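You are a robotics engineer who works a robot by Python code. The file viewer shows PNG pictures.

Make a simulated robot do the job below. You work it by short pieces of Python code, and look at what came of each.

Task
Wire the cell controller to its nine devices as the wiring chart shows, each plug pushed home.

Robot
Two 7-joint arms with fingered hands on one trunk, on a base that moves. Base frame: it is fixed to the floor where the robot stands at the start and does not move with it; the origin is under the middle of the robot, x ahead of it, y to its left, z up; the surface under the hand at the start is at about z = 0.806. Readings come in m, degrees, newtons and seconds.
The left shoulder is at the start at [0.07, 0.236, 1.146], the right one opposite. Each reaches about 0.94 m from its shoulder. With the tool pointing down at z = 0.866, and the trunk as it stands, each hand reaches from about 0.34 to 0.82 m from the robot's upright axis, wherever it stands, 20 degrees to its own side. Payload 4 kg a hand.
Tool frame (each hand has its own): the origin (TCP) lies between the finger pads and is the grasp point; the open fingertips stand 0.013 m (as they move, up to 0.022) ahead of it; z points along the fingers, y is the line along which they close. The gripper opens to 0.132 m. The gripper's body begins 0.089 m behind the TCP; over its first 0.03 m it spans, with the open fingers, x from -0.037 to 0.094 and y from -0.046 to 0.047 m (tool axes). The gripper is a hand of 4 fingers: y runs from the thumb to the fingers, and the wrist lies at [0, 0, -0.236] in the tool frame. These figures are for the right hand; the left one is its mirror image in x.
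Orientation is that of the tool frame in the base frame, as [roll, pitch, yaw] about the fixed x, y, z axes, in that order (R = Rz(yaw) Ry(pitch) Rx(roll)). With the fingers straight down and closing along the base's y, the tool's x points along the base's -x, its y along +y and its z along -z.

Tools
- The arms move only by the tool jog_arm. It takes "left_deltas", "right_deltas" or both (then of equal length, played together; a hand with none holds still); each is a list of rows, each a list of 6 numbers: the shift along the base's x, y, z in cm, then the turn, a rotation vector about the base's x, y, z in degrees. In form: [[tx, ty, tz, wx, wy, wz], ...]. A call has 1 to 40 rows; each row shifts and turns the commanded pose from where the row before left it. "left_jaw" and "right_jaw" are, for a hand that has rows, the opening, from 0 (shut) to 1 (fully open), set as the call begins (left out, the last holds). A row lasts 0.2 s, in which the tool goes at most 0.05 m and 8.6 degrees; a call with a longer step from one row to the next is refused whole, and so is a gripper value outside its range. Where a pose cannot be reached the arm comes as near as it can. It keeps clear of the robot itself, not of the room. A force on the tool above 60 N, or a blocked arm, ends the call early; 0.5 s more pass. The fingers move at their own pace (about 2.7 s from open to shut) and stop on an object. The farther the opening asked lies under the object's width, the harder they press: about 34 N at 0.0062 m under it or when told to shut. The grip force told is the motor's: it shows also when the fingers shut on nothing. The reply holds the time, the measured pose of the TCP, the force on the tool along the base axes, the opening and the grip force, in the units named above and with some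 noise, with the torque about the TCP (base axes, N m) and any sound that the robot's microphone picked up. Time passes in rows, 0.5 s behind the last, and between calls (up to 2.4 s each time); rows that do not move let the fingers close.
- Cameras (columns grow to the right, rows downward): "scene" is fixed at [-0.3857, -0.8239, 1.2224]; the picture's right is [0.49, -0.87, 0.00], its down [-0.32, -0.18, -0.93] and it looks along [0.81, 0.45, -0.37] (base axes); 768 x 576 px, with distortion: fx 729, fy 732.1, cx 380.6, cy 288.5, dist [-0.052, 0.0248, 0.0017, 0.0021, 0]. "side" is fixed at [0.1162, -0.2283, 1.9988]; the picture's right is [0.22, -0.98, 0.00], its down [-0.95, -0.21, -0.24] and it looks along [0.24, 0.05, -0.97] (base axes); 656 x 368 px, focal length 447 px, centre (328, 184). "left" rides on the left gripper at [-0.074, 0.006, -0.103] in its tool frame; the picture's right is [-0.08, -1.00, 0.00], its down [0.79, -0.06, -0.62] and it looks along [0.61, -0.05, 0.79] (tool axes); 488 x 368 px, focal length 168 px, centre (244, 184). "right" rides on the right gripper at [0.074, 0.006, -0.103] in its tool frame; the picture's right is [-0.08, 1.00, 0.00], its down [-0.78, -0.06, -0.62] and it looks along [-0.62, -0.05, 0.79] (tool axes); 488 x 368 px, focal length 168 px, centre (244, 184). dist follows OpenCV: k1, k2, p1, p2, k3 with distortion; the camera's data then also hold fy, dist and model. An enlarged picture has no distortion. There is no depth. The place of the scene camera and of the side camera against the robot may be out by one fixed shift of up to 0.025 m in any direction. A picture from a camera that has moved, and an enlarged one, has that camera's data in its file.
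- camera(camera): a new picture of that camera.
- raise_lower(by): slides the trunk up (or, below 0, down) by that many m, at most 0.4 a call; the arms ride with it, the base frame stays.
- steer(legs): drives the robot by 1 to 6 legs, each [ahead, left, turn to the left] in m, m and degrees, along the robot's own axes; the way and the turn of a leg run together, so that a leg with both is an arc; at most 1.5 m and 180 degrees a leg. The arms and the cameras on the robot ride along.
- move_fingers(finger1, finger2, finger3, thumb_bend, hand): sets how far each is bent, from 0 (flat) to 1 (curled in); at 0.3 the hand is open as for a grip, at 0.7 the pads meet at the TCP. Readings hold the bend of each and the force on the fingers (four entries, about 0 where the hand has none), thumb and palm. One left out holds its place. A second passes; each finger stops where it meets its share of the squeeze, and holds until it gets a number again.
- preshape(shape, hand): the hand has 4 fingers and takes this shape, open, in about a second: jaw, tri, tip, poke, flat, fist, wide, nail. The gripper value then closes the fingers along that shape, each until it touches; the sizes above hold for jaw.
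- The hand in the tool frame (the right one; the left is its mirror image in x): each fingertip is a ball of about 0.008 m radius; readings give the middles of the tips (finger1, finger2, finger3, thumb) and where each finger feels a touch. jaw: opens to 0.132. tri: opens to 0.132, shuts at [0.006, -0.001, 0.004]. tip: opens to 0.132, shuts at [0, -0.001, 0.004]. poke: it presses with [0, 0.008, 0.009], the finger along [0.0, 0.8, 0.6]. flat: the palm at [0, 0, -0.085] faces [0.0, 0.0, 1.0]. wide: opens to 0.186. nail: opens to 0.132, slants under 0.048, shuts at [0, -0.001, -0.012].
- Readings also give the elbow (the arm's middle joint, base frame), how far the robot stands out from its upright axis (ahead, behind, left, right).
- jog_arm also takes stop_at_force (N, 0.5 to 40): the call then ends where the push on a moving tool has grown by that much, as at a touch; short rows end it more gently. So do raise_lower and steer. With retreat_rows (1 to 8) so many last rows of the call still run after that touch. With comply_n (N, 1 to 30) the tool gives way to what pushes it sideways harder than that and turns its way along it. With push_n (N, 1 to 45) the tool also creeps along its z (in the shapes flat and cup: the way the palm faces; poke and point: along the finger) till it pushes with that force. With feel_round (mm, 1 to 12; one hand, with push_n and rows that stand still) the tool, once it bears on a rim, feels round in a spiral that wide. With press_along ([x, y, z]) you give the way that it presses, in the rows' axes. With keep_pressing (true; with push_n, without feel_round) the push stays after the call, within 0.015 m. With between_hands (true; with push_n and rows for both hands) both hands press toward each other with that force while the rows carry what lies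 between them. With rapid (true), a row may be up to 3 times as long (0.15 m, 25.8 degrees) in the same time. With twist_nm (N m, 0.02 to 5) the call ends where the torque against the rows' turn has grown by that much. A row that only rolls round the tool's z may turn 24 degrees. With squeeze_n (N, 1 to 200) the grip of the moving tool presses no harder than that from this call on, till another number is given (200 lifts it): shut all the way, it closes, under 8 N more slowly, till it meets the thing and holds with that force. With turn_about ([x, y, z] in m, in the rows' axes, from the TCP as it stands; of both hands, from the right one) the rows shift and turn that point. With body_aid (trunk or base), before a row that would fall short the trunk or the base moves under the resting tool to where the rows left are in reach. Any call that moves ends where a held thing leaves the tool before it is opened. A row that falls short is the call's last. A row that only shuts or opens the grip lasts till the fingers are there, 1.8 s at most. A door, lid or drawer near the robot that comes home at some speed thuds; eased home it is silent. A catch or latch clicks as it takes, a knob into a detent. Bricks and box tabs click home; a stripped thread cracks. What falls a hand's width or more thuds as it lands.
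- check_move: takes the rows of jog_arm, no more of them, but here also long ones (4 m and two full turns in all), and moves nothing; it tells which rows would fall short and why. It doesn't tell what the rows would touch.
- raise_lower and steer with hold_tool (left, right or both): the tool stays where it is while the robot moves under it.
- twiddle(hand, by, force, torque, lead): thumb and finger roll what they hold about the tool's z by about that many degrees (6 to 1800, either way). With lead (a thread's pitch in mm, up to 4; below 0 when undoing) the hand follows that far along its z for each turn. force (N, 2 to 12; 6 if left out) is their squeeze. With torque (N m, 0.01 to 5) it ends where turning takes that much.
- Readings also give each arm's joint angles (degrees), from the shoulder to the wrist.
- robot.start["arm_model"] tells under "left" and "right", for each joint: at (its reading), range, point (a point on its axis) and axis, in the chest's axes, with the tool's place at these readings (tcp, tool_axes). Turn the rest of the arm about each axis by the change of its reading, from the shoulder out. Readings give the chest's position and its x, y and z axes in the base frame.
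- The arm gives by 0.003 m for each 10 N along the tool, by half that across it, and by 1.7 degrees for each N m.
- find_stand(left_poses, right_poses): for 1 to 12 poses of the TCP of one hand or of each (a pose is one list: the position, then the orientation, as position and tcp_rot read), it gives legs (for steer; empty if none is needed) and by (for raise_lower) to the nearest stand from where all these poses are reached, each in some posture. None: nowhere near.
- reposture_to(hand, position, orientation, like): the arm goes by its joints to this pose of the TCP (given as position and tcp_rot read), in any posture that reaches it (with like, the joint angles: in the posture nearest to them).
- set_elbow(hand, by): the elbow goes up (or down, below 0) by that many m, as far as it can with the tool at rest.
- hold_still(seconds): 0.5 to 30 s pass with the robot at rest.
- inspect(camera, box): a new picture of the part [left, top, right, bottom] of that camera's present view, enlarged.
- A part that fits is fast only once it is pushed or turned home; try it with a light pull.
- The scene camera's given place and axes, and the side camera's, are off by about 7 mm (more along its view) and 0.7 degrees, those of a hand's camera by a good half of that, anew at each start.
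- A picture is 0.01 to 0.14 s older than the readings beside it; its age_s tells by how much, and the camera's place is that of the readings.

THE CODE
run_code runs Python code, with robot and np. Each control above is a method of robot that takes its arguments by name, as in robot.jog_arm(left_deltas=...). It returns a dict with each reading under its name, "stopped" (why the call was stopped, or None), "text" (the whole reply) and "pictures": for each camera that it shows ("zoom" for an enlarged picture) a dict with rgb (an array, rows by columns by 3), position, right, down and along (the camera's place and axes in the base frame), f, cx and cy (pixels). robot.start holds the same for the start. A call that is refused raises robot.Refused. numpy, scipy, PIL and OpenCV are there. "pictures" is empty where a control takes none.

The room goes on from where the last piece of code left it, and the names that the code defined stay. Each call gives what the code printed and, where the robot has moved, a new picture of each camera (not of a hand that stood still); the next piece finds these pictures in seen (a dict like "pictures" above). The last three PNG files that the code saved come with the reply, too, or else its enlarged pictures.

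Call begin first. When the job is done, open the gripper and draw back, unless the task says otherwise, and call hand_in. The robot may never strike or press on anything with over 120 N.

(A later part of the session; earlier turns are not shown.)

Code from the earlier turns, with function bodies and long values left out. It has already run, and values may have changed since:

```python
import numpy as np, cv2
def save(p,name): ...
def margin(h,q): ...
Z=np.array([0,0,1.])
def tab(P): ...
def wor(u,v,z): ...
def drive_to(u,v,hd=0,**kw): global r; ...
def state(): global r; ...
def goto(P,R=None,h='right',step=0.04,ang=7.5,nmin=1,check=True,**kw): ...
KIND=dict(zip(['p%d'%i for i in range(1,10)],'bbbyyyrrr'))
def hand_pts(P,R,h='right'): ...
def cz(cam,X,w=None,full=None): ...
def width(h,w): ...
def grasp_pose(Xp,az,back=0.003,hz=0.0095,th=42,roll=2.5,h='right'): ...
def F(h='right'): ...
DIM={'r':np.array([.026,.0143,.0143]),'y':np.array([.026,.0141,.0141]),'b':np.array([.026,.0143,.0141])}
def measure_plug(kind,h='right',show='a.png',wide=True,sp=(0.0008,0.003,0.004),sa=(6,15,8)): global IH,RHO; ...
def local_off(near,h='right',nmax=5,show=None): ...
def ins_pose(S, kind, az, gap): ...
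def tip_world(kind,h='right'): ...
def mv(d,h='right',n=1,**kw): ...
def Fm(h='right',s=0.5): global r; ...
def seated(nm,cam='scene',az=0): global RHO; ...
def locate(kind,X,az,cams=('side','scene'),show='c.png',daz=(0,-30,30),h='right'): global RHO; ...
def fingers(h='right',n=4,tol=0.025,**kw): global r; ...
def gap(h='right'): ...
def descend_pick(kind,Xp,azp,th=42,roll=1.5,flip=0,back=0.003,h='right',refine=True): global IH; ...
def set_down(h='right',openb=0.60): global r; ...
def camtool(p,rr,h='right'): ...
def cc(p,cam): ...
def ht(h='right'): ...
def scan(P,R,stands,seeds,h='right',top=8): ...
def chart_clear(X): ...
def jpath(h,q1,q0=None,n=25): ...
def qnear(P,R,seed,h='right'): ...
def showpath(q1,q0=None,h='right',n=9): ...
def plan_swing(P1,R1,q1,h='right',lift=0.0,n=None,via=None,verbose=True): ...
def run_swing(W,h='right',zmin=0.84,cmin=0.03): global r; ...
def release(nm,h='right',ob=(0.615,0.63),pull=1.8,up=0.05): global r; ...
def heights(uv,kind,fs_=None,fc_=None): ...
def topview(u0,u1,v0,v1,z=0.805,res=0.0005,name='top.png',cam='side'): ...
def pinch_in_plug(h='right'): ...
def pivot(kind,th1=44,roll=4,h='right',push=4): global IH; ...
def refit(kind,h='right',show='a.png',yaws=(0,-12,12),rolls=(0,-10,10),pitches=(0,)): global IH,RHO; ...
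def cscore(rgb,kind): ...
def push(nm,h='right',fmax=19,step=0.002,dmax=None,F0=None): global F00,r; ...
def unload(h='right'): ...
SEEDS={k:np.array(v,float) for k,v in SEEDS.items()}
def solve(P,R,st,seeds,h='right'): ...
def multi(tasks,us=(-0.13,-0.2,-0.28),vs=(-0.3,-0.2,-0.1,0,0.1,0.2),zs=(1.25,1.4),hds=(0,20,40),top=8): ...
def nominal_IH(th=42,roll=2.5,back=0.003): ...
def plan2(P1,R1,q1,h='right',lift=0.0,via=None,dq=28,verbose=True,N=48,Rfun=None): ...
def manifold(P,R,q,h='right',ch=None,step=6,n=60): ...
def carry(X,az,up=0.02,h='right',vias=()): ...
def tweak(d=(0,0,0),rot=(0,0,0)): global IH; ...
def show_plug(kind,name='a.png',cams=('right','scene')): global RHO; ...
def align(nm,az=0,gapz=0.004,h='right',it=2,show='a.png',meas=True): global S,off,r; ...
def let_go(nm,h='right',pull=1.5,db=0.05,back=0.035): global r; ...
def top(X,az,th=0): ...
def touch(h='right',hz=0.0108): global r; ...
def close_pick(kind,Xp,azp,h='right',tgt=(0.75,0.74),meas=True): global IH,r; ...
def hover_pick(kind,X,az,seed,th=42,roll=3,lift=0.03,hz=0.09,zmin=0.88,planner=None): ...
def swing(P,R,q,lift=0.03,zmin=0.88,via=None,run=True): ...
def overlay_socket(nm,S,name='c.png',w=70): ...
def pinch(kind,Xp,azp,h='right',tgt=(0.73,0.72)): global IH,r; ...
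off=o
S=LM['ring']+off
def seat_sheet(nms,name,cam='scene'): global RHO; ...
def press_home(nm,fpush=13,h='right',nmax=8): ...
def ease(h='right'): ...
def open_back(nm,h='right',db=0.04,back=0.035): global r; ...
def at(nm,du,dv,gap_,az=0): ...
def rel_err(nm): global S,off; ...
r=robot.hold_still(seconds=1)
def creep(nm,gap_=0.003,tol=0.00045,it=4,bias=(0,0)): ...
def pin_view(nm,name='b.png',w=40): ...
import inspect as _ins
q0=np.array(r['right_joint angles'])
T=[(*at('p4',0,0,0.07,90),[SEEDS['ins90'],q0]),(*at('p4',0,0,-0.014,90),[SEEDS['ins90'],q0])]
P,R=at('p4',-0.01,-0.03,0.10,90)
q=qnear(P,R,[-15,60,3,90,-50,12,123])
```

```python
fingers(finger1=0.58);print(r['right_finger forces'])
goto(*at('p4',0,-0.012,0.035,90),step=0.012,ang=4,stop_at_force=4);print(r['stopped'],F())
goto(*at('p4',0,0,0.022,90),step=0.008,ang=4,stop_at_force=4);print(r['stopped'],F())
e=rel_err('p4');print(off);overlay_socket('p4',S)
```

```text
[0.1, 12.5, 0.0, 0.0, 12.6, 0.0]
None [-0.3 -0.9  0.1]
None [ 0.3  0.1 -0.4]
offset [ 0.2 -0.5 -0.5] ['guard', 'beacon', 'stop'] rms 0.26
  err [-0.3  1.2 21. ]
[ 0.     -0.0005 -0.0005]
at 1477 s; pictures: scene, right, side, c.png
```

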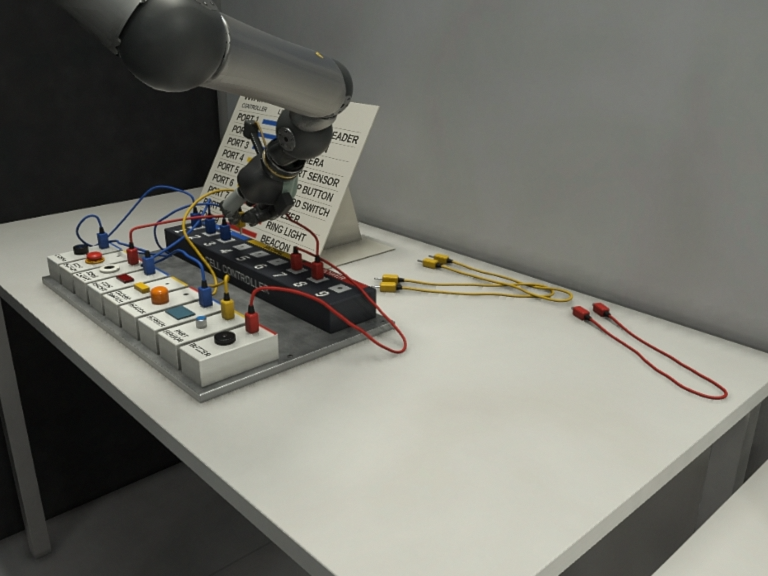

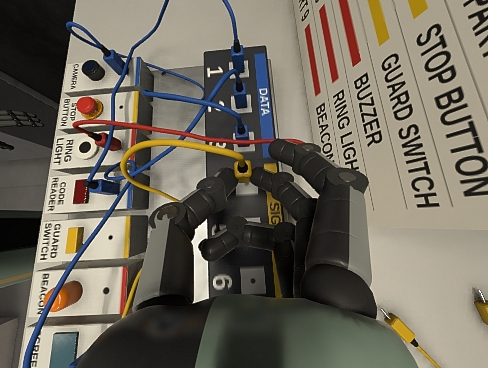

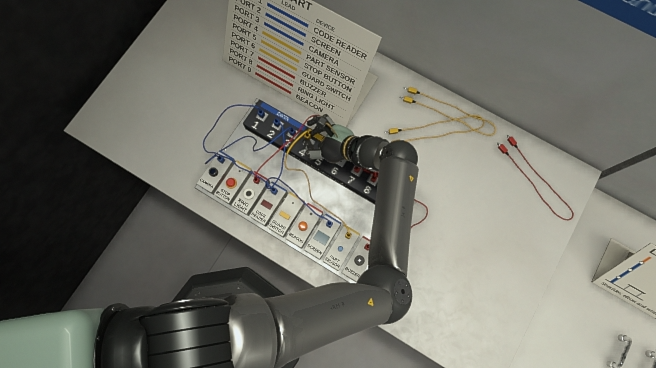

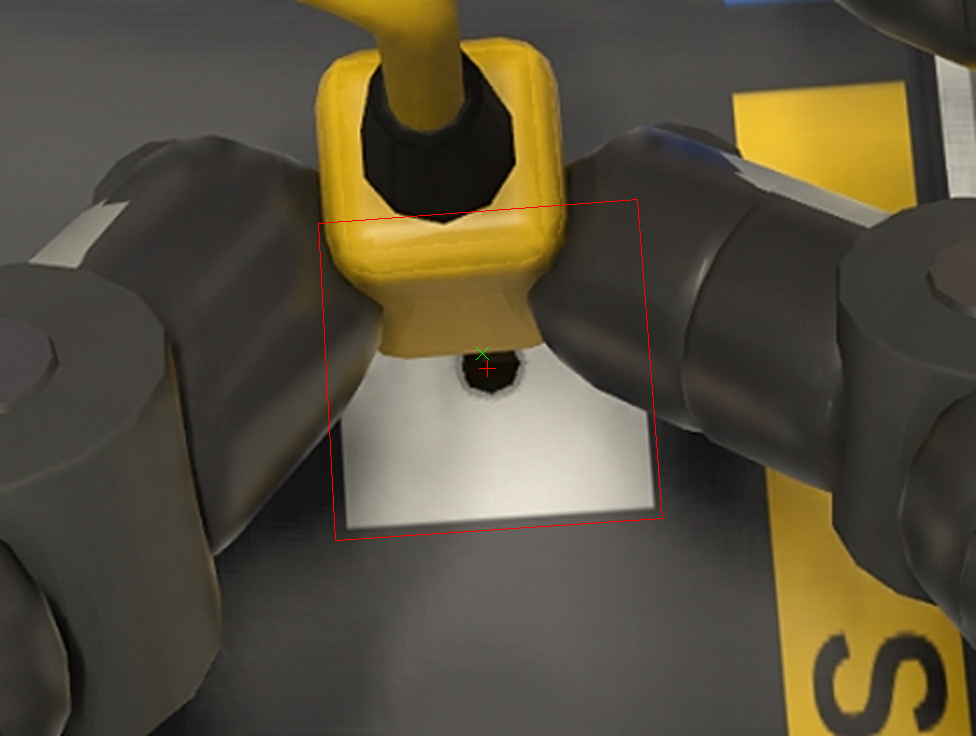

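```python
measure_plug('y',wide=False,sp=(0.0003,0.003,0.004))
creep('p4',0.0025);overlay_socket('p4',S);pin_view('p4')
```

```text
fit 1 d [-0.   0.1  0. ] rot [ 0.1 -0.1 -0. ] off [] rms 0.157
in hand [ 1.5  2.6 10. ] phi 48.8 axis [-0.    -0.007 -1.   ]
offset [ 0.5  0.1 -0.4] ['guard', 'beacon', 'stop'] rms 0.11
  err [-0.4  0.7 21.1]
offset [ 0.8 -0.4  1. ] ['guard', 'beacon', 'stop'] rms 0.30
  err [-1.2 -0.4  2.3]
offset [ 0.3 -0.7 -1.3] ['p6', 'guard', 'beacon', 'stop'] rms 0.15
  err [0.8 0.3 2. ]
offset [ 0.1 -0.9 -1.2] ['guard', 'beacon', 'stop'] rms 0.05
  err [0.7 0.6 1.8]
at 1482 s; pictures: scene, right, side, a.png, c.png, b.png
```

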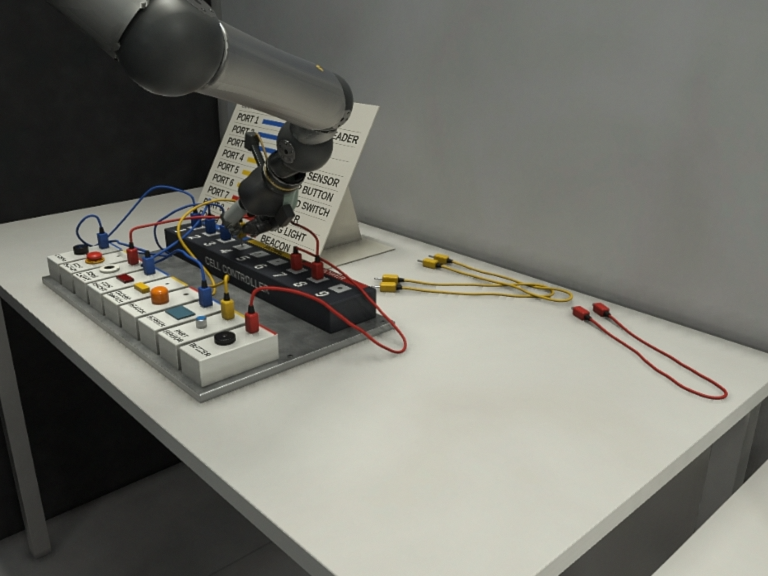

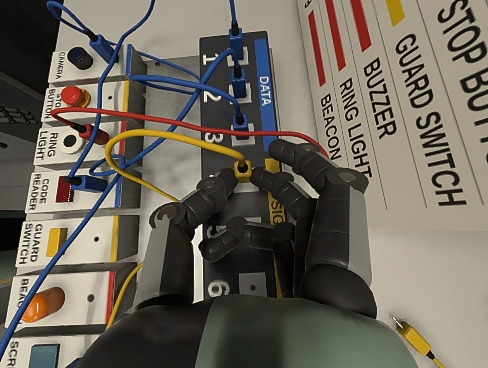

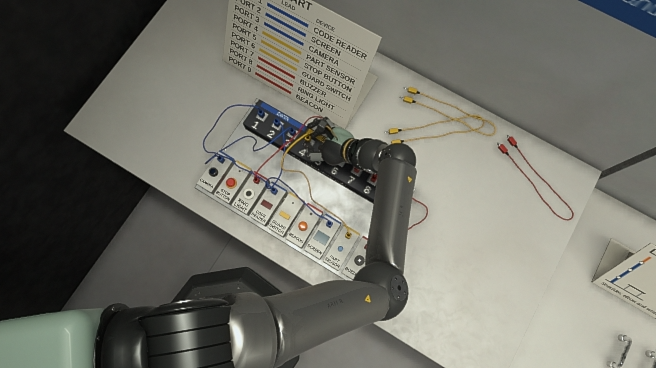

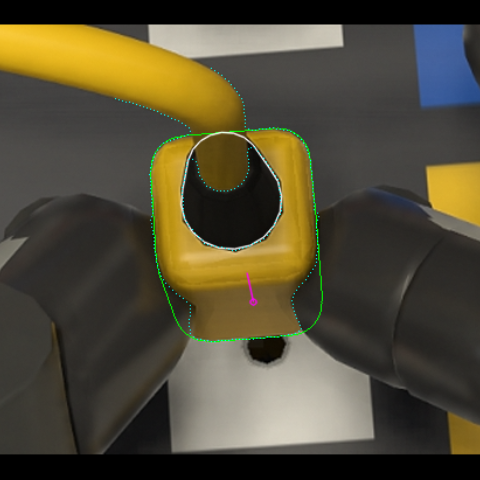

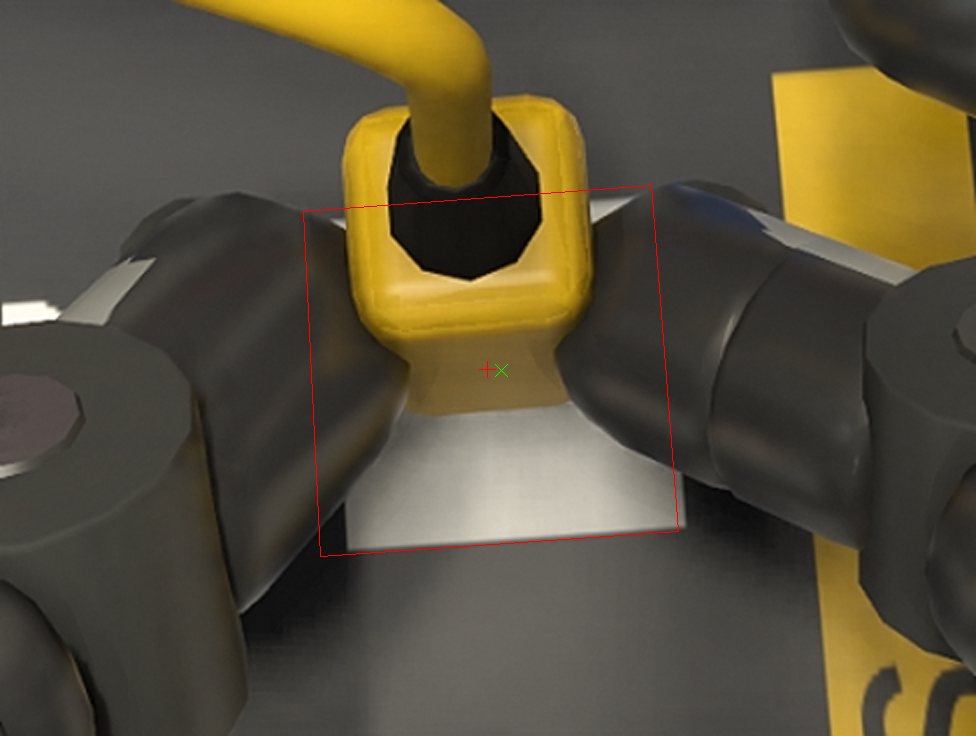

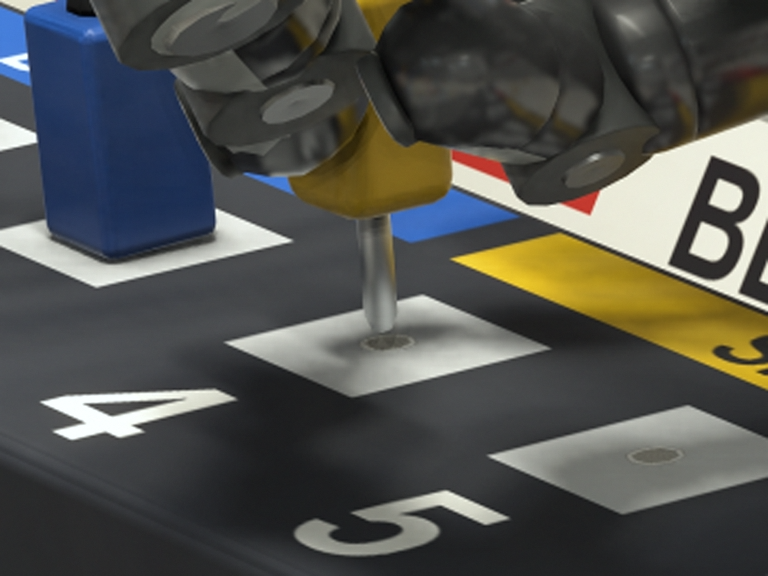

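```python
mv(wor(0.0002,-0.0006,0)-wor(0,0,0));pin_view('p4')
ok=push('p4',fmax=17)
if ok: press_home('p4',12.5);ease()
pin_view('p4','c.png')
```

```text
d -2.4 [-0.2 -0.4 -0.4] [0.1, 12.5, 0.0, 0.0, 12.5, 0.0] gap 8.9
  d -0.9 [-0.   0.   0.4] [0.0, 13.0, 0.0, 0.0, 12.4, 0.0] gap 8.9
  d 1.1 [0.5 0.2 2.1] [0.1, 13.1, 0.0, 0.1, 12.6, 0.1] gap 8.9
  d 3.4 [ 0.6 -0.5  4.2] [0.0, 13.7, 0.0, 0.0, 12.6, 0.0] gap 8.4
  d 4.5 [ 0.8 -0.4  2.7] [0.1, 13.6, 0.0, 0.0, 12.5, 0.0] gap 9.6
  d 6.1 [ 0.6 -0.9  4.9] [0.0, 13.7, 0.0, 0.0, 12.9, 0.0] gap 9.6
  d 6.4 [ 0.3 -1.1  6. ] [0.0, 13.6, 0.0, 0.1, 13.0, 0.0] gap 9.6
  d 6.8 [-0.2 -1.5  8.1] [0.1, 13.6, 0.1, 0.0, 13.7, 0.1] gap 9.6
  d 8.5 [-0.4 -1.1  9.9] [0.1, 13.9, 0.0, 0.1, 14.1, 0.1] gap 9.6
  d 9.3 [-0.8 -1.5 11.7] [0.0, 14.2, 0.1, 0.0, 14.6, 0.0] gap 10.5
>> heard: snap
  d 11.9 [ 0.2 -1.3  9.3] [0.0, 14.3, 0.0, 0.1, 14.1, 0.0] gap 10.5
SNAP
  press [ 0.2 -0.8  9.2] z 18.9 [0.0, 14.5, 0.0, 0.0, 14.0, 0.1]
  press [-0.7 -0.5 12.2] z 18.6 [0.0, 14.4, 0.0, 0.0, 14.9, 0.0]
  press [ 0.5 -0.3 13.8] z 17.9 [0.1, 14.9, 0.0, 0.1, 14.5, 0.0]
eased [0.6 0.  2.8]
at 1503 s; pictures: scene, right, side, b.png, c.png
```

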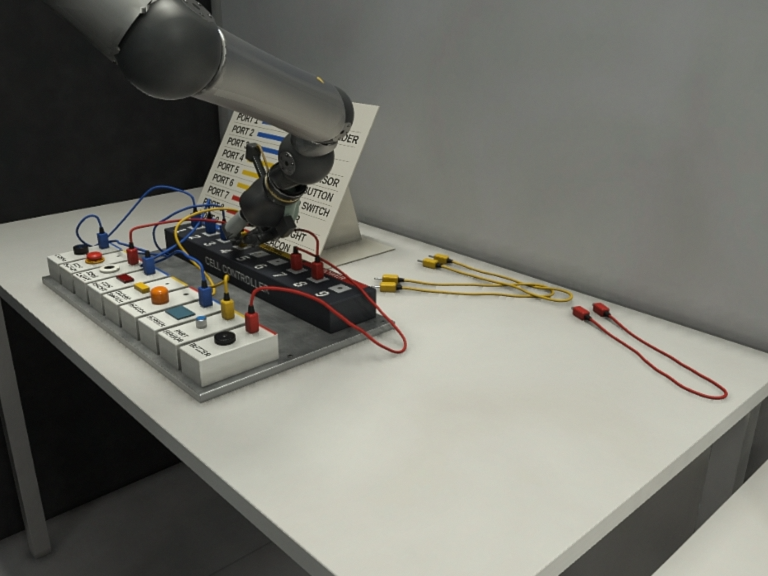

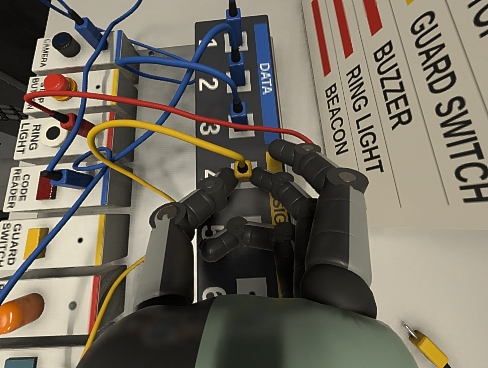

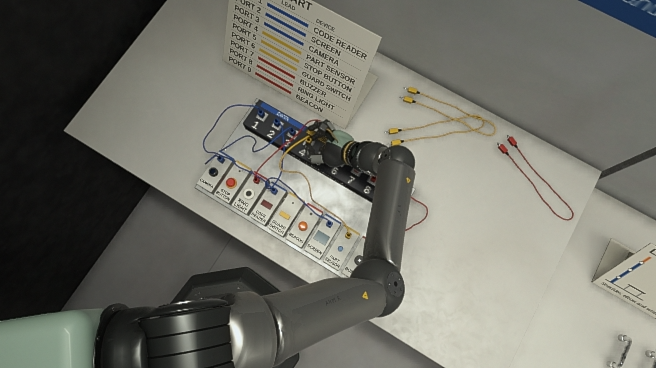

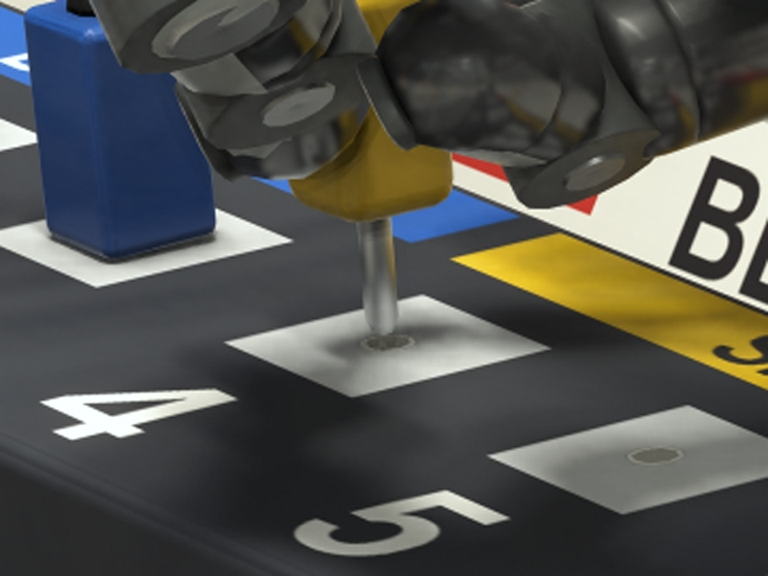

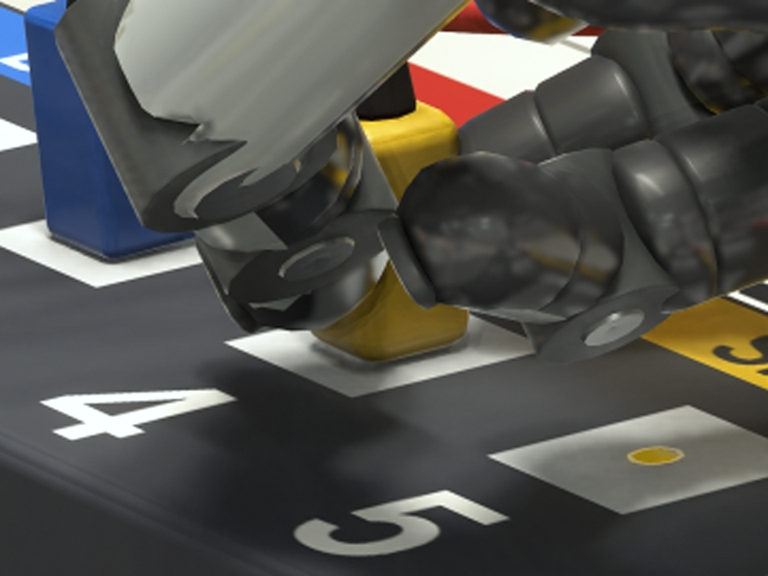

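```python
open_back('p4')
mv(0.12*Z+wor(0,-0.03,0)-wor(0,0,0),n=6,stop_at_force=4);print(r['stopped'],F())
seat_sheet(['p4','part','p3'],'a.png')
topview(0.2,0.87,-0.66,0.32,res=0.001,name='top.png')
```

```text
gap 0.0211 [0.1, 0.0, 0.1, 0.0, 0.0, 0.1] [0.57, 0.63, 1.0, 0.66]
[ 0.6  0.3 -0.3] None
None [ 0.3 -0.5  0.7]
at 1511 s; pictures: scene, right, side, a.png, top.png
```

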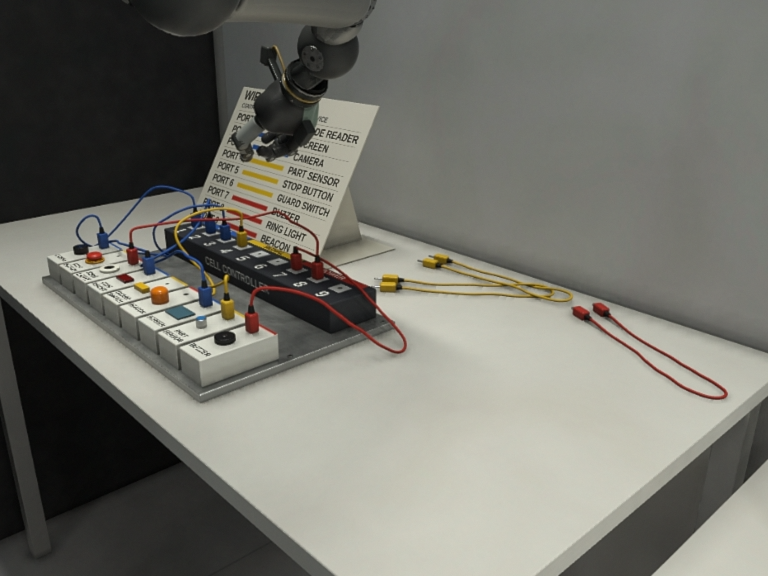

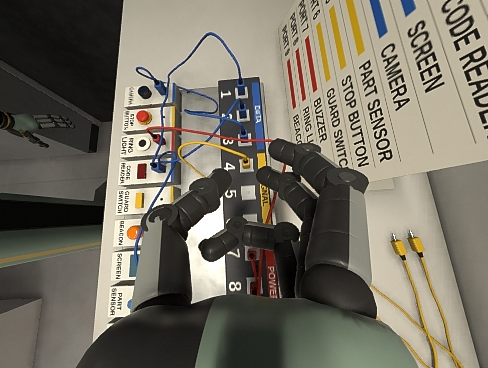

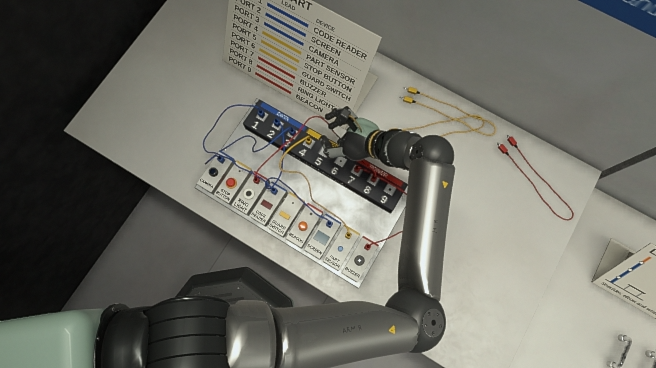

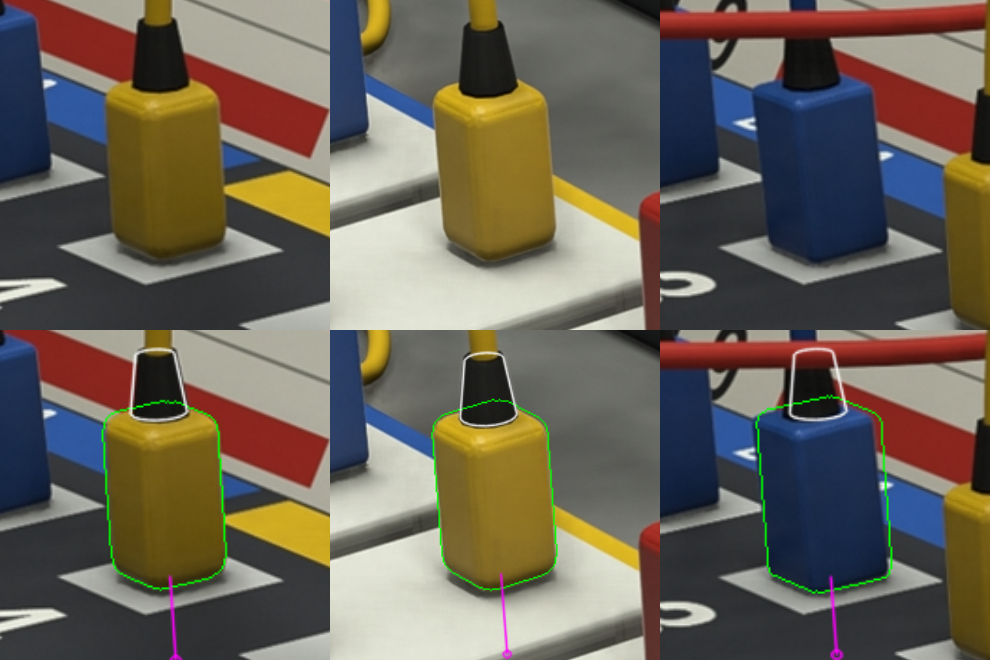

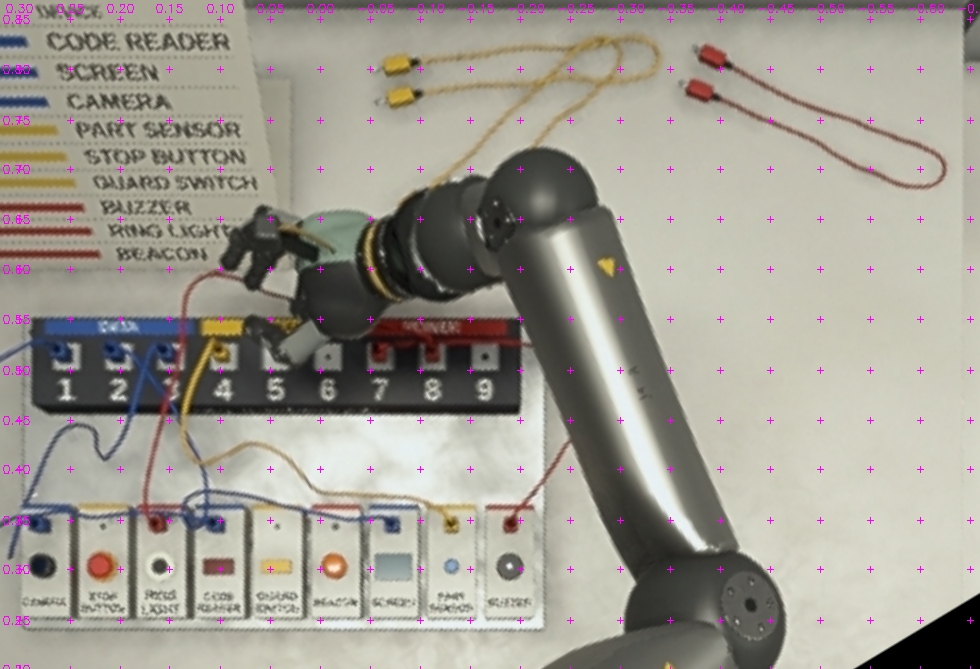

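```python
mv(0.08*Z+wor(-0.06,-0.02,0)-wor(0,0,0),n=4)
A1,aA1=locate('y',wor(0.64,-0.113,0.807),130,cams=('scene','right'),show='a.png')
A2,aA2=locate('y',wor(0.667,-0.09,0.807),130,cams=('scene','right'),show='b.png')
Pg,Rg=grasp_pose(A1,aA1,0.003,0.0105,42,3)
sds=[SEEDS['p80'],SEEDS['p90b'],SEEDS['p90c'],np.array([8,70,-63,43,-3,52,-36.])]
T=[(Pg,Rg,sds),(Pg+0.09*Z,Rg,sds)]
o=multi(T,us=(-0.137,),vs=(-0.33,-0.25,-0.15,-0.05),zs=(1.15,1.25,1.35),hds=(55,70,85),top=8)
```

```text
plug y 1 [ 0.6383 -0.1137  0.8079] 132.7 rms 0.174
plug y 1 [ 0.6652 -0.0907  0.8079] 130.2 rms 0.169
29 (-0.137, -0.33, 1.15, 85) [23, 96, -86, 44, 16, 82, -23] [19, 105, -81, 50, 29, 86, -8]
26 (-0.137, -0.25, 1.15, 85) [49, 101, -113, 47, 4, 85, -40] [25, 109, -84, 52, -24, 89, -59]
26 (-0.137, -0.15, 1.15, 70) [-28, 99, -36, 47, 2, 86, -44] [-4, 108, -57, 55, 3, 89, -39]
23 (-0.137, -0.15, 1.25, 70) [43, 76, -110, 25, -3, 90, -52] [-35, 98, -29, 46, -1, 86, -47]
22 (-0.137, -0.25, 1.25, 85) [-14, 79, -50, 24, 0, 89, -46] [52, 100, -116, 46, -1, 85, -44]
19 (-0.137, -0.33, 1.25, 85) [18, 77, -80, 21, 1, 87, -40] [24, 95, -86, 44, 12, 82, -27]
17 (-0.137, -0.05, 1.15, 70) [16, 94, -86, 38, 4, 94, -50] [20, 105, -86, 45, 18, 98, -33]
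14 (-0.137, -0.15, 1.15, 85) [66, 103, -133, 39, -16, 92, -65] [39, 112, -106, 48, -15, 95, -61]
at 1513 s; pictures: scene, right, side, a.png, b.png
```

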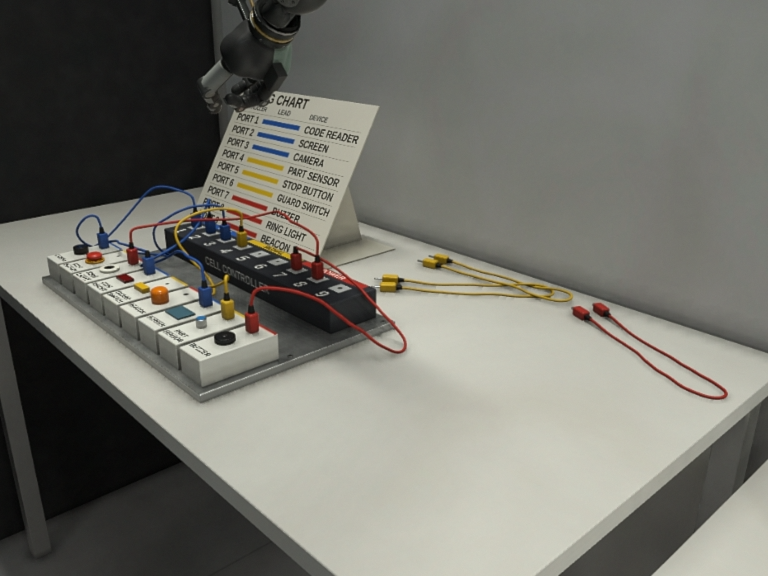

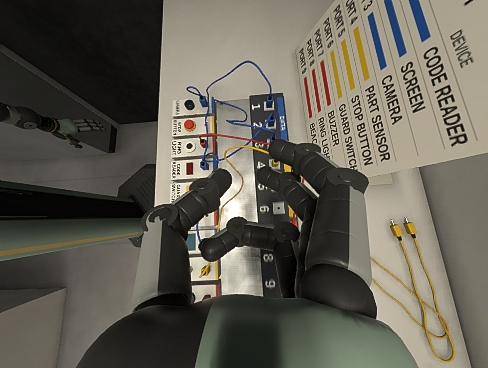

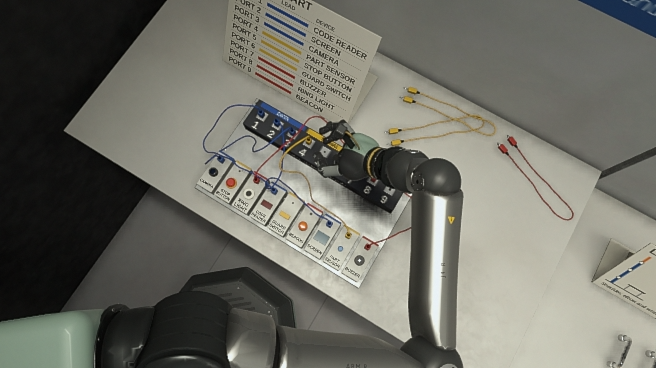

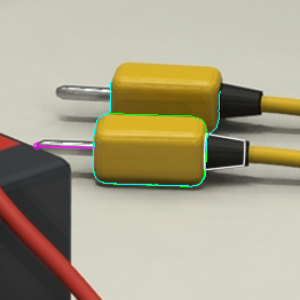

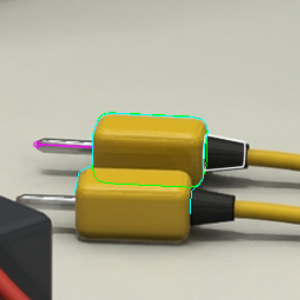

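```python
z=cz('scene',wor(0.805,-0.27,0.805),150);save(z,'a.png')
topview(0.55,0.87,-0.40,0.08,res=0.0005,name='top.png')
```

```text
at 1513 s; pictures: a.png, top.png
```

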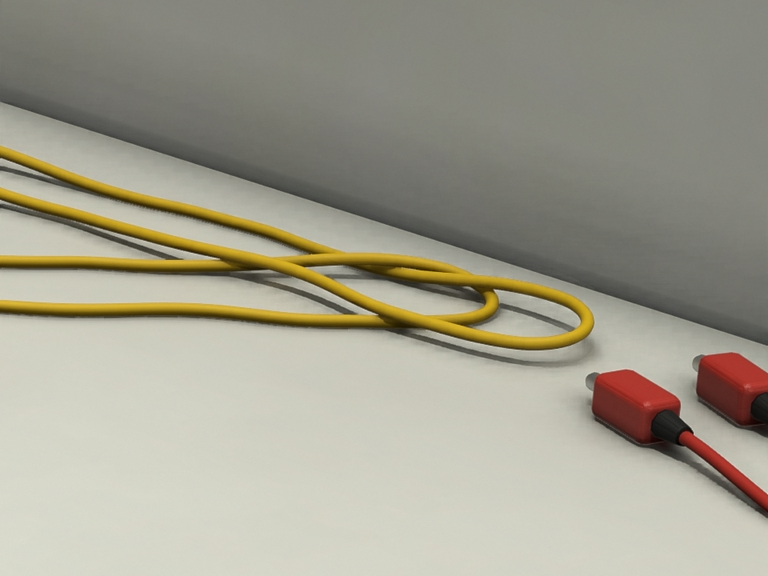

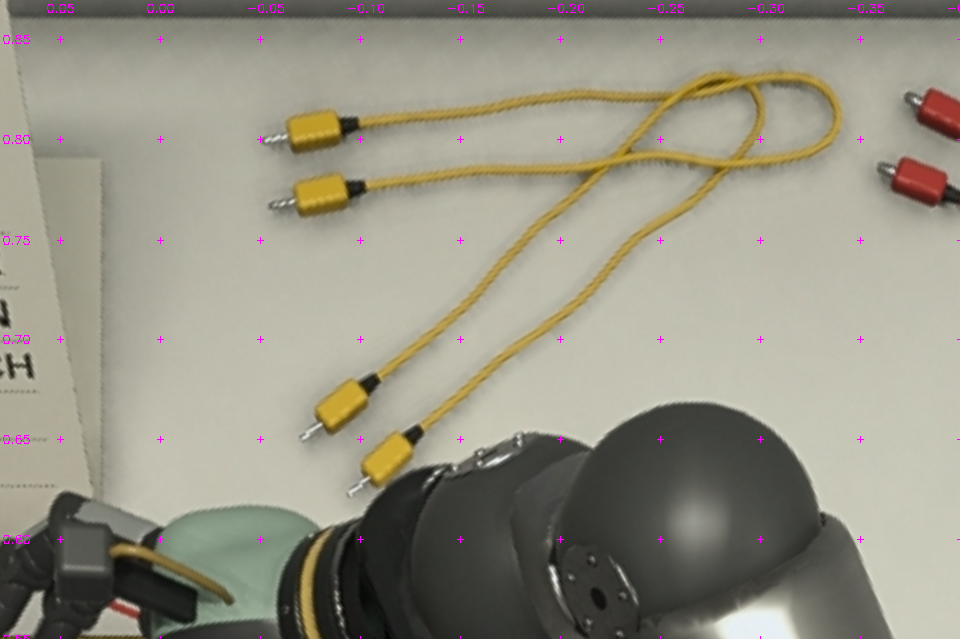

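```python
B1,aB1=locate('y',wor(0.772,-0.082,0.807),95,show='a.png')
B2,aB2=locate('y',wor(0.804,-0.077,0.807),95,show='b.png')
Pg,Rg=grasp_pose(B1,aB1,0.003,0.0105,42,3)
sds=[SEEDS['p80'],np.array([8,70,-63,43,-3,52,-36.]),np.array([23,96,-86,44,16,82,-23.])]
T=[(Pg,Rg,sds),(Pg+0.07*Z,Rg,sds)]
o=multi(T,us=(-0.137,),vs=(-0.33,-0.25,-0.15),zs=(1.05,1.15,1.25),hds=(55,70,85),top=10)
print(r['stands out'],r['chest position'])
```

```text
plug y 2 [ 0.7703 -0.0806  0.8079] 102.7 rms 0.195
plug y 2 [ 0.8022 -0.077   0.8079] 101.9 rms 0.219
[0.456, 0.288, 0.392, 0.666] [-0.1274, 0.129, 1.4193]
at 1513 s; pictures: a.png, b.png
```

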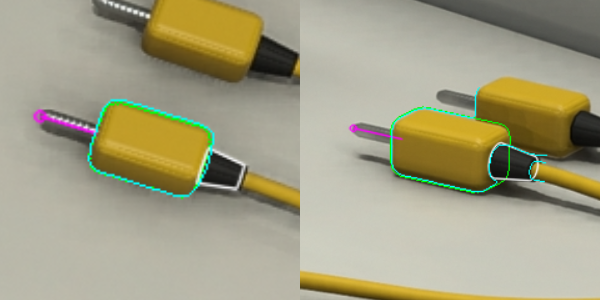

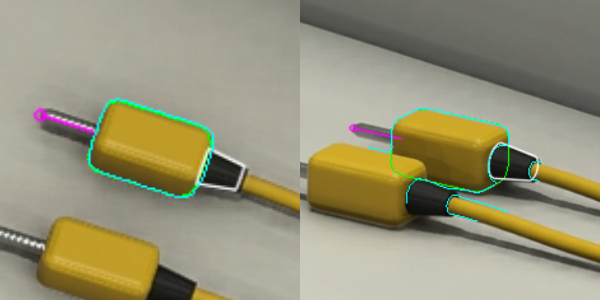

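```python
sds=[SEEDS['p80'],np.array([23,96,-86,44,16,82,-23.]),np.array([0,80,-40,40,0,30,100.]),np.array([20,70,-60,40,-10,0,-60.])]
for th,fl,roll in [(0,0,0),(0,180,0),(15,180,0),(0,0,10),(0,0,-10)]:
    Pg,Rg=grasp_pose(B1,aB1+fl,0,0.0105,th,roll)
    print(th,fl,roll,'wrist',tab(Pg-0.236*Rg[:,2]).round(3))
    o=multi([(Pg,Rg,sds),(Pg+0.06*Z,Rg,sds)],us=(-0.137,),vs=(-0.33,-0.2,-0.1),zs=(1.1,1.2),hds=(55,75),top=3)
```

```text
0 0 0 wrist [ 0.769 -0.081  1.051]
30 (-0.137, -0.1, 1.1, 75) [-36, 117, -51, 51, 0, 61, -11] [-32, 116, -35, 41, -47, 64, -49]
16 (-0.137, -0.2, 1.1, 75) [-50, 121, -33, 46, -5, 63, -7] [-43, 125, -42, 47, 0, 68, -3]
11 (-0.137, -0.1, 1.1, 55) [72, 50, 18, 15, -48, -95, -142] [80, 50, 16, 13, -50, -101, -140]
0 180 0 wrist [ 0.771 -0.08   1.051]
26 (-0.137, -0.1, 1.1, 75) [-40, 111, -26, 40, -44, 59, 132] [-34, 115, -34, 39, -47, 65, 130]
18 (-0.137, -0.1, 1.2, 55) [57, 44, 24, 21, -20, -88, 13] [64, 47, 22, 20, -38, -93, 30]
13 (-0.137, -0.1, 1.1, 55) [69, 49, 20, 18, -44, -97, 35] [79, 50, 17, 15, -47, -102, 38]
15 180 0 wrist [ 0.758 -0.02   1.043]
19 (-0.137, -0.1, 1.2, 55) [58, 42, 6, 22, -19, -88, 22] [65, 45, 5, 21, -39, -93, 37]
13 (-0.137, -0.1, 1.1, 55) [71, 46, 4, 19, -45, -97, 42] [80, 47, 1, 16, -49, -102, 44]
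13 (-0.137, -0.1, 1.1, 75) [-53, 117, -22, 43, -49, 53, 135] [-46, 121, -29, 42, -53, 58, 131]
0 0 10 wrist [ 0.81  -0.072  1.048]
0 0 -10 wrist [ 0.729 -0.09   1.047]
38 (-0.137, -0.1, 1.2, 75) [-28, 108, -43, 60, -18, 35, -28] [-1, 106, -45, 58, -46, 31, -49]
30 (-0.137, -0.1, 1.1, 75) [-1, 111, -47, 60, -47, 34, -48] [-2, 117, -46, 60, -48, 40, -48]
22 (-0.137, -0.2, 1.1, 75) [-34, 122, -38, 63, -17, 43, -16] [-26, 125, -37, 62, -28, 47, -24]
at 1513 s; pictures: none, as the robot has not moved
```

```python
print([ (j['range']) for j in robot.start['arm_model']['right']['joints']] if 'joints' in robot.start['arm_model']['right'] else robot.start['arm_model']['right'])
sds=[SEEDS['p80'],np.array([23,96,-86,44,16,82,-23.]),np.array([0,80,-40,40,0,70,-100.]),SEEDS['p-50'],np.array([20,39,-25,55,-10,-70,59.])]
for X,az in [(wor(0.62,-0.25,0.808),130),(wor(0.56,-0.33,0.808),165),(wor(0.55,-0.38,0.808),195),(wor(0.58,-0.44,0.808),245)]:
    Pg,Rg=grasp_pose(X,az,0.003,0.0105,42,3);print(tab(X),az)
    o=multi([(Pg,Rg,sds),(Pg+0.09*Z,Rg,sds)],us=(-0.137,),vs=(-0.33,-0.2,-0.05),zs=(1.15,1.3),hds=(15,50,70,88),top=3)
```

```text
{'at': [153.87, 38.69, -122.29, 114.48, -83.75, 47.33, 64.16], 'range': [[-66.0, 170.0], [-23.0, 147.0], [-147.0, 147.0], [2.0, 144.0], [-84.0, 84.0], [-115.0, 115.0], [-172.0, 172.0]], 'point': [[0.0659, -0.1616, 0.0006], [0.0659, -0.2348, 0.0007], [0.1015, -0.2999, 0.0738], [0.2068, -0.4311, 0.2522], [0.3676, -0.1996, 0.2554], [0.4199, -0.2248, 0.2025], [0.4202, -0.2248, 0.1475]], 'axis': [[0.0, -1.0, 0.0006], [0.8993, -0.0003, -0.4372], [0.3413, -0.6247, 0.7023], [-0.6143, 0.4174, 0.6697], [0.6054, -0.2951, 0.7392], [0.4362, 0.8999, 0.002], [0.0061, -0.0008, -1.0]], 'slides': [False, False, False, False, False, False, False], 'tcp': [0.4213, -0.225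, -0.0338], 'tool_axes': [[-1.0, 0.0003, -0.0061], [0.0003, 1.0, -0.0008], [0.0061, -0.0008, -1.0]]}
[ 0.62  -0.25   0.808] 130
34 (-0.137, -0.33, 1.15, 70) [-17, 102, -44, 59, 0, 77, -40] [-5, 111, -59, 62, 28, 81, -14]
25 (-0.137, -0.2, 1.15, 70) [23, 101, -92, 51, 9, 86, -44] [19, 111, -86, 57, 16, 90, -34]
24 (-0.137, -0.33, 1.15, 88) [60, 110, -123, 52, -15, 83, -59] [43, 119, -106, 59, -12, 87, -52]
[ 0.56  -0.33   0.808] 165
24 (-0.137, -0.33, 1.15, 70) [-39, 112, -41, 63, 1, 86, -74] [-22, 120, -57, 68, 16, 91, -60]
21 (-0.137, -0.33, 1.15, 88) [26, 107, -115, 58, 1, 89, -81] [19, 117, -109, 64, 14, 94, -69]
19 (-0.137, -0.2, 1.15, 70) [-31, 106, -58, 56, -16, 90, -101] [-22, 116, -68, 61, -21, 96, -107]
[ 0.55  -0.38   0.808] 195
32 (-0.137, -0.33, 1.3, 88) [7, 82, -115, 39, 19, 83, -91] [-30, 99, -73, 58, -10, 80, -117]
28 (-0.137, -0.33, 1.15, 88) [-20, 107, -83, 64, -15, 82, -123] [-17, 118, -89, 70, -13, 87, -124]
27 (-0.137, -0.05, 1.15, 70) [-37, 97, -84, 42, 29, 87, -103] [-29, 110, -91, 54, 3, 88, -130]
[ 0.58  -0.44   0.808] 245
28 (-0.137, -0.05, 1.3, 88) [-38, 69, -109, 31, 25, 48, -138] [-36, 82, -118, 51, 32, 41, -140]
15 (-0.137, -0.05, 1.15, 88) [-40, 88, -121, 57, 39, 39, -140] [-51, 90, -129, 56, 62, 33, -130]
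13 (-0.137, -0.33, 1.15, 88) [-53, 121, -69, 84, -5, 49, -153] [-52, 130, -84, 89, 13, 53, -148]
at 1513 s; pictures: none, as the robot has not moved
```

```python
drive_to(-0.14,-0.10,75)
print(tab(r['right_position']),r['right_joint angles'])
Pg,Rg=grasp_pose(B1,aB1,0,0.0105,0,-6)
b=solve(Pg+0.07*Z,Rg,(-0.14,-0.10,1.2,75),[np.array([-15,106,-45,58,-30,33,-40.])]);print(b)
P=Pg+(0.07+0.22)*Z
q=qnear(P,Rg,b[1]);print(q.round());showpath(q)
W=swing(P,Rg,q,lift=0.0,zmin=0.98,run=False)
```

```text
base [-0.1369 -0.1022  0.    ] 75.0 None
[0.4023 0.1734 1.1003] [-41.8, 58.3, 49.5, 107.8, -71.6, 18.9, 126.1]
(37.67150901592052, array([-21.0159, 109.3285, -38.4853,  53.178 , -38.5182,  43.7857, -42.5173]))
[-17. 109. -40.  55. -42.  42. -45.]
  [0.402 0.171 1.101] zmin 1.088 chart 0.216 tool z [-0.43  0.62 -0.66]
  [0.402 0.182 1.067] zmin 1.044 chart 0.223 tool z [-0.48  0.56 -0.68]
  [0.414 0.179 1.033] zmin 0.995 chart 0.214 tool z [-0.5   0.49 -0.72]
  [0.441 0.163 1.001] zmin 0.954 chart 0.183 tool z [-0.48  0.42 -0.77]
  [0.485 0.134 0.98 ] zmin 0.929 chart 0.132 tool z [-0.42  0.35 -0.84]
  [0.545 0.093 0.974] zmin 0.928 chart 0.064 tool z [-0.33  0.27 -0.9 ]
  [0.617 0.042 0.99 ] zmin 0.957 chart 0.016 tool z [-0.21  0.2  -0.96]
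  [ 0.695 -0.017  1.033] zmin 1.016 chart 0.048 tool z [-0.06  0.11 -0.99]
  [ 0.769 -0.081  1.105] zmin 1.092 chart 0.018 tool z [ 0.1   0.02 -0.99]
roll -160 rest 61 zmin 1.059 chart 0.007 margin 5
plan2 9 step 28 end 61 zmin 1.059 chart 0.007 False
plan_swing 7 step 60 end 0 zmin 1.032 chart 0.018 False
Traceback (most recent call last):
  File "code234", line 7, in <module>
    W=swing(P,Rg,q,lift=0.0,zmin=0.98,run=False)
  File "code163", line 14, in swing
    if not c: raise RuntimeError('no swing')
              ^^^^^^^^^^^^^^^^^^^^^^^^^^^^^^
RuntimeError: no swing
at 1517 s; pictures: scene, right, left, side
```

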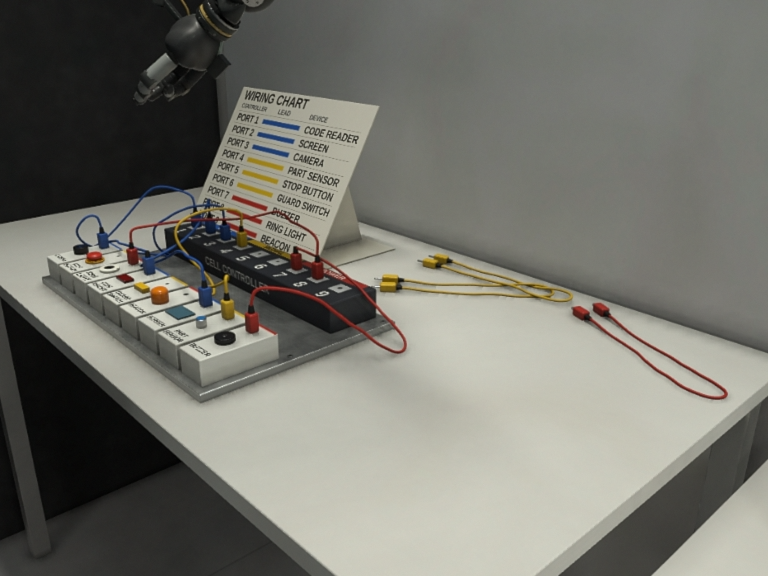

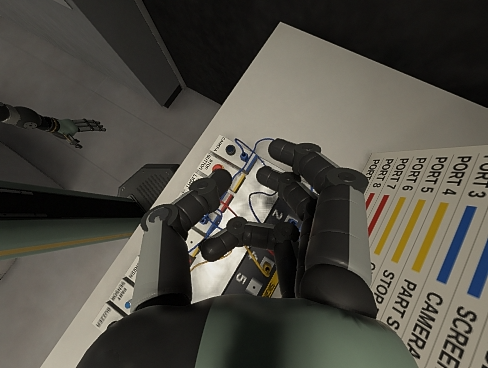

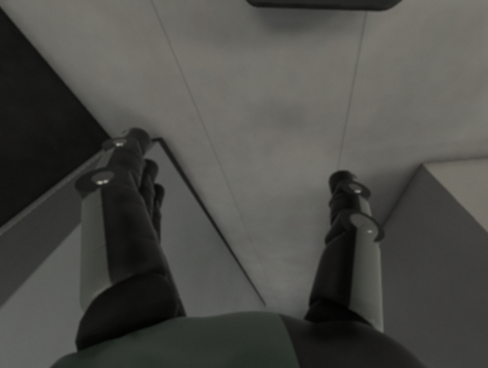

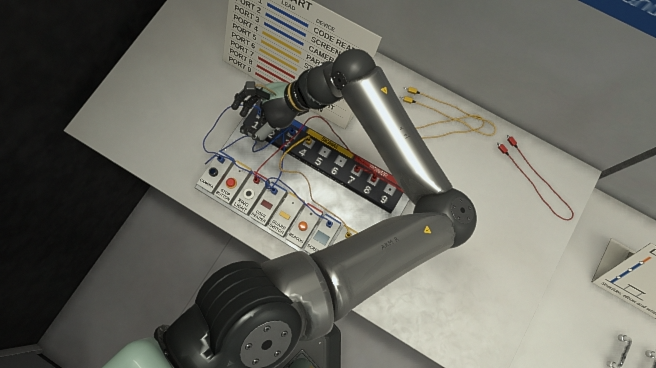

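```python
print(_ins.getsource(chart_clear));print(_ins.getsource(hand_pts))
P1=wor(0.52,-0.12,1.12)
q1=qnear(P1,Rg,[-25,95,-30,100,-30,15,-70]);print(q1.round(),margin('right',q1));showpath(q1)
W=swing(P1,Rg,q1,lift=0.0,zmin=0.98,run=False)
```

```text
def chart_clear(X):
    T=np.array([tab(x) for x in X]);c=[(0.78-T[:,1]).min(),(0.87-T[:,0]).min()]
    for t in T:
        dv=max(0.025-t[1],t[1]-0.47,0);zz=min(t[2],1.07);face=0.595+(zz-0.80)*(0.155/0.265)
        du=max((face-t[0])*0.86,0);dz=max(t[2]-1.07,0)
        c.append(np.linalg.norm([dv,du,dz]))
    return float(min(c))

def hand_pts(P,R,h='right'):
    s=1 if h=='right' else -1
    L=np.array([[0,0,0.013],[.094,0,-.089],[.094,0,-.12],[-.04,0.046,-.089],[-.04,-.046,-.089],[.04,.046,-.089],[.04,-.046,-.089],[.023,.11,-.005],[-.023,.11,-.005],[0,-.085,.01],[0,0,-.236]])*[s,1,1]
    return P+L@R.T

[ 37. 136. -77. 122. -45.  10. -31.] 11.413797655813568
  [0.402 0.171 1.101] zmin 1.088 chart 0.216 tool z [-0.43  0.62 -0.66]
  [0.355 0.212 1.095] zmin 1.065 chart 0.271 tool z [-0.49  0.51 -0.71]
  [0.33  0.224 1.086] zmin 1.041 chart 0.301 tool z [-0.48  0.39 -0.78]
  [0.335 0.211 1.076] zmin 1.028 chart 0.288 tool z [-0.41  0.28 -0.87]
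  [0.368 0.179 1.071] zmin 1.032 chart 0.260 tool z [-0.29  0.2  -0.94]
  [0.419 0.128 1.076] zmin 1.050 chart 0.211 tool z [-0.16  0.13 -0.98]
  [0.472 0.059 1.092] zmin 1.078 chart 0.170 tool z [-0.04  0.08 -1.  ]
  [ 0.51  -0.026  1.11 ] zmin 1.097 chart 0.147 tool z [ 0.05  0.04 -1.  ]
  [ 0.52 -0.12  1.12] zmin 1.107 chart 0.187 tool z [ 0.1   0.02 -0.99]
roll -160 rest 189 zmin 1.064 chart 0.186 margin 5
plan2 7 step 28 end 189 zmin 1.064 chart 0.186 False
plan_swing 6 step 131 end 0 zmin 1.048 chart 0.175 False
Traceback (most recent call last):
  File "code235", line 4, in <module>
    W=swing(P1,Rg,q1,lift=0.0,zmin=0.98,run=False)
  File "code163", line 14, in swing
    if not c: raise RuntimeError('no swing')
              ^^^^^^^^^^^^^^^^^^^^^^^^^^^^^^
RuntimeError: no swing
at 1517 s; pictures: none, as the robot has not moved
```

```python
for P1 in (wor(0.68,-0.17,1.12),wor(0.62,-0.17,1.10)):
  for sd_ in ([-20,100,-30,75,-35,30,-50],[-40,95,-10,80,-30,20,-40]):
    try:
        q1=qnear(P1,Rg,sd_);print(tab(P1),q1.round(),margin('right',q1))
        W=swing(P1,Rg,q1,lift=0.04,zmin=0.98,run=False,via=None);print([w[2].round().tolist() for w in W])
    except Exception as e: print(e)
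```

```text
[ 0.68 -0.17  1.12] [ 17. 124. -77.  85. -30.  32. -40.] 22.72062843120257
roll -160 rest 177 zmin 1.088 chart -0.008 margin 5
plan2 8 step 27 end 177 zmin 1.088 chart -0.008 False
plan_swing 6 step 110 end 0 zmin 1.065 chart 0.106 False
no swing
[ 0.68 -0.17  1.12] [  7. 126. -78.  86. -19.  34. -32.] 21.086002047975484
roll -160 rest 178 zmin 1.088 chart -0.008 margin 5
plan2 8 step 27 end 178 zmin 1.088 chart -0.008 False
plan_swing 6 step 113 end 0 zmin 1.067 chart 0.106 False
no swing
[ 0.62 -0.17  1.1 ] [ 19. 129. -82. 100. -25.  23. -35.] 17.86210044319091
roll -160 rest 181 zmin 1.087 chart 0.068 margin 5
plan2 8 step 28 end 181 zmin 1.087 chart 0.068 False
plan_swing 6 step 141 end 0 zmin 1.072 chart 0.157 False
no swing
[ 0.62 -0.17  1.1 ] [ 10. 130. -82. 100. -15.  25. -30.] 16.77849069127919
roll -160 rest 181 zmin 1.087 chart 0.068 margin 5
plan2 8 step 28 end 181 zmin 1.087 chart 0.068 False
plan_swing 6 step 140 end 0 zmin 1.066 chart 0.159 False
no swing
at 1517 s; pictures: none, as the robot has not moved
```

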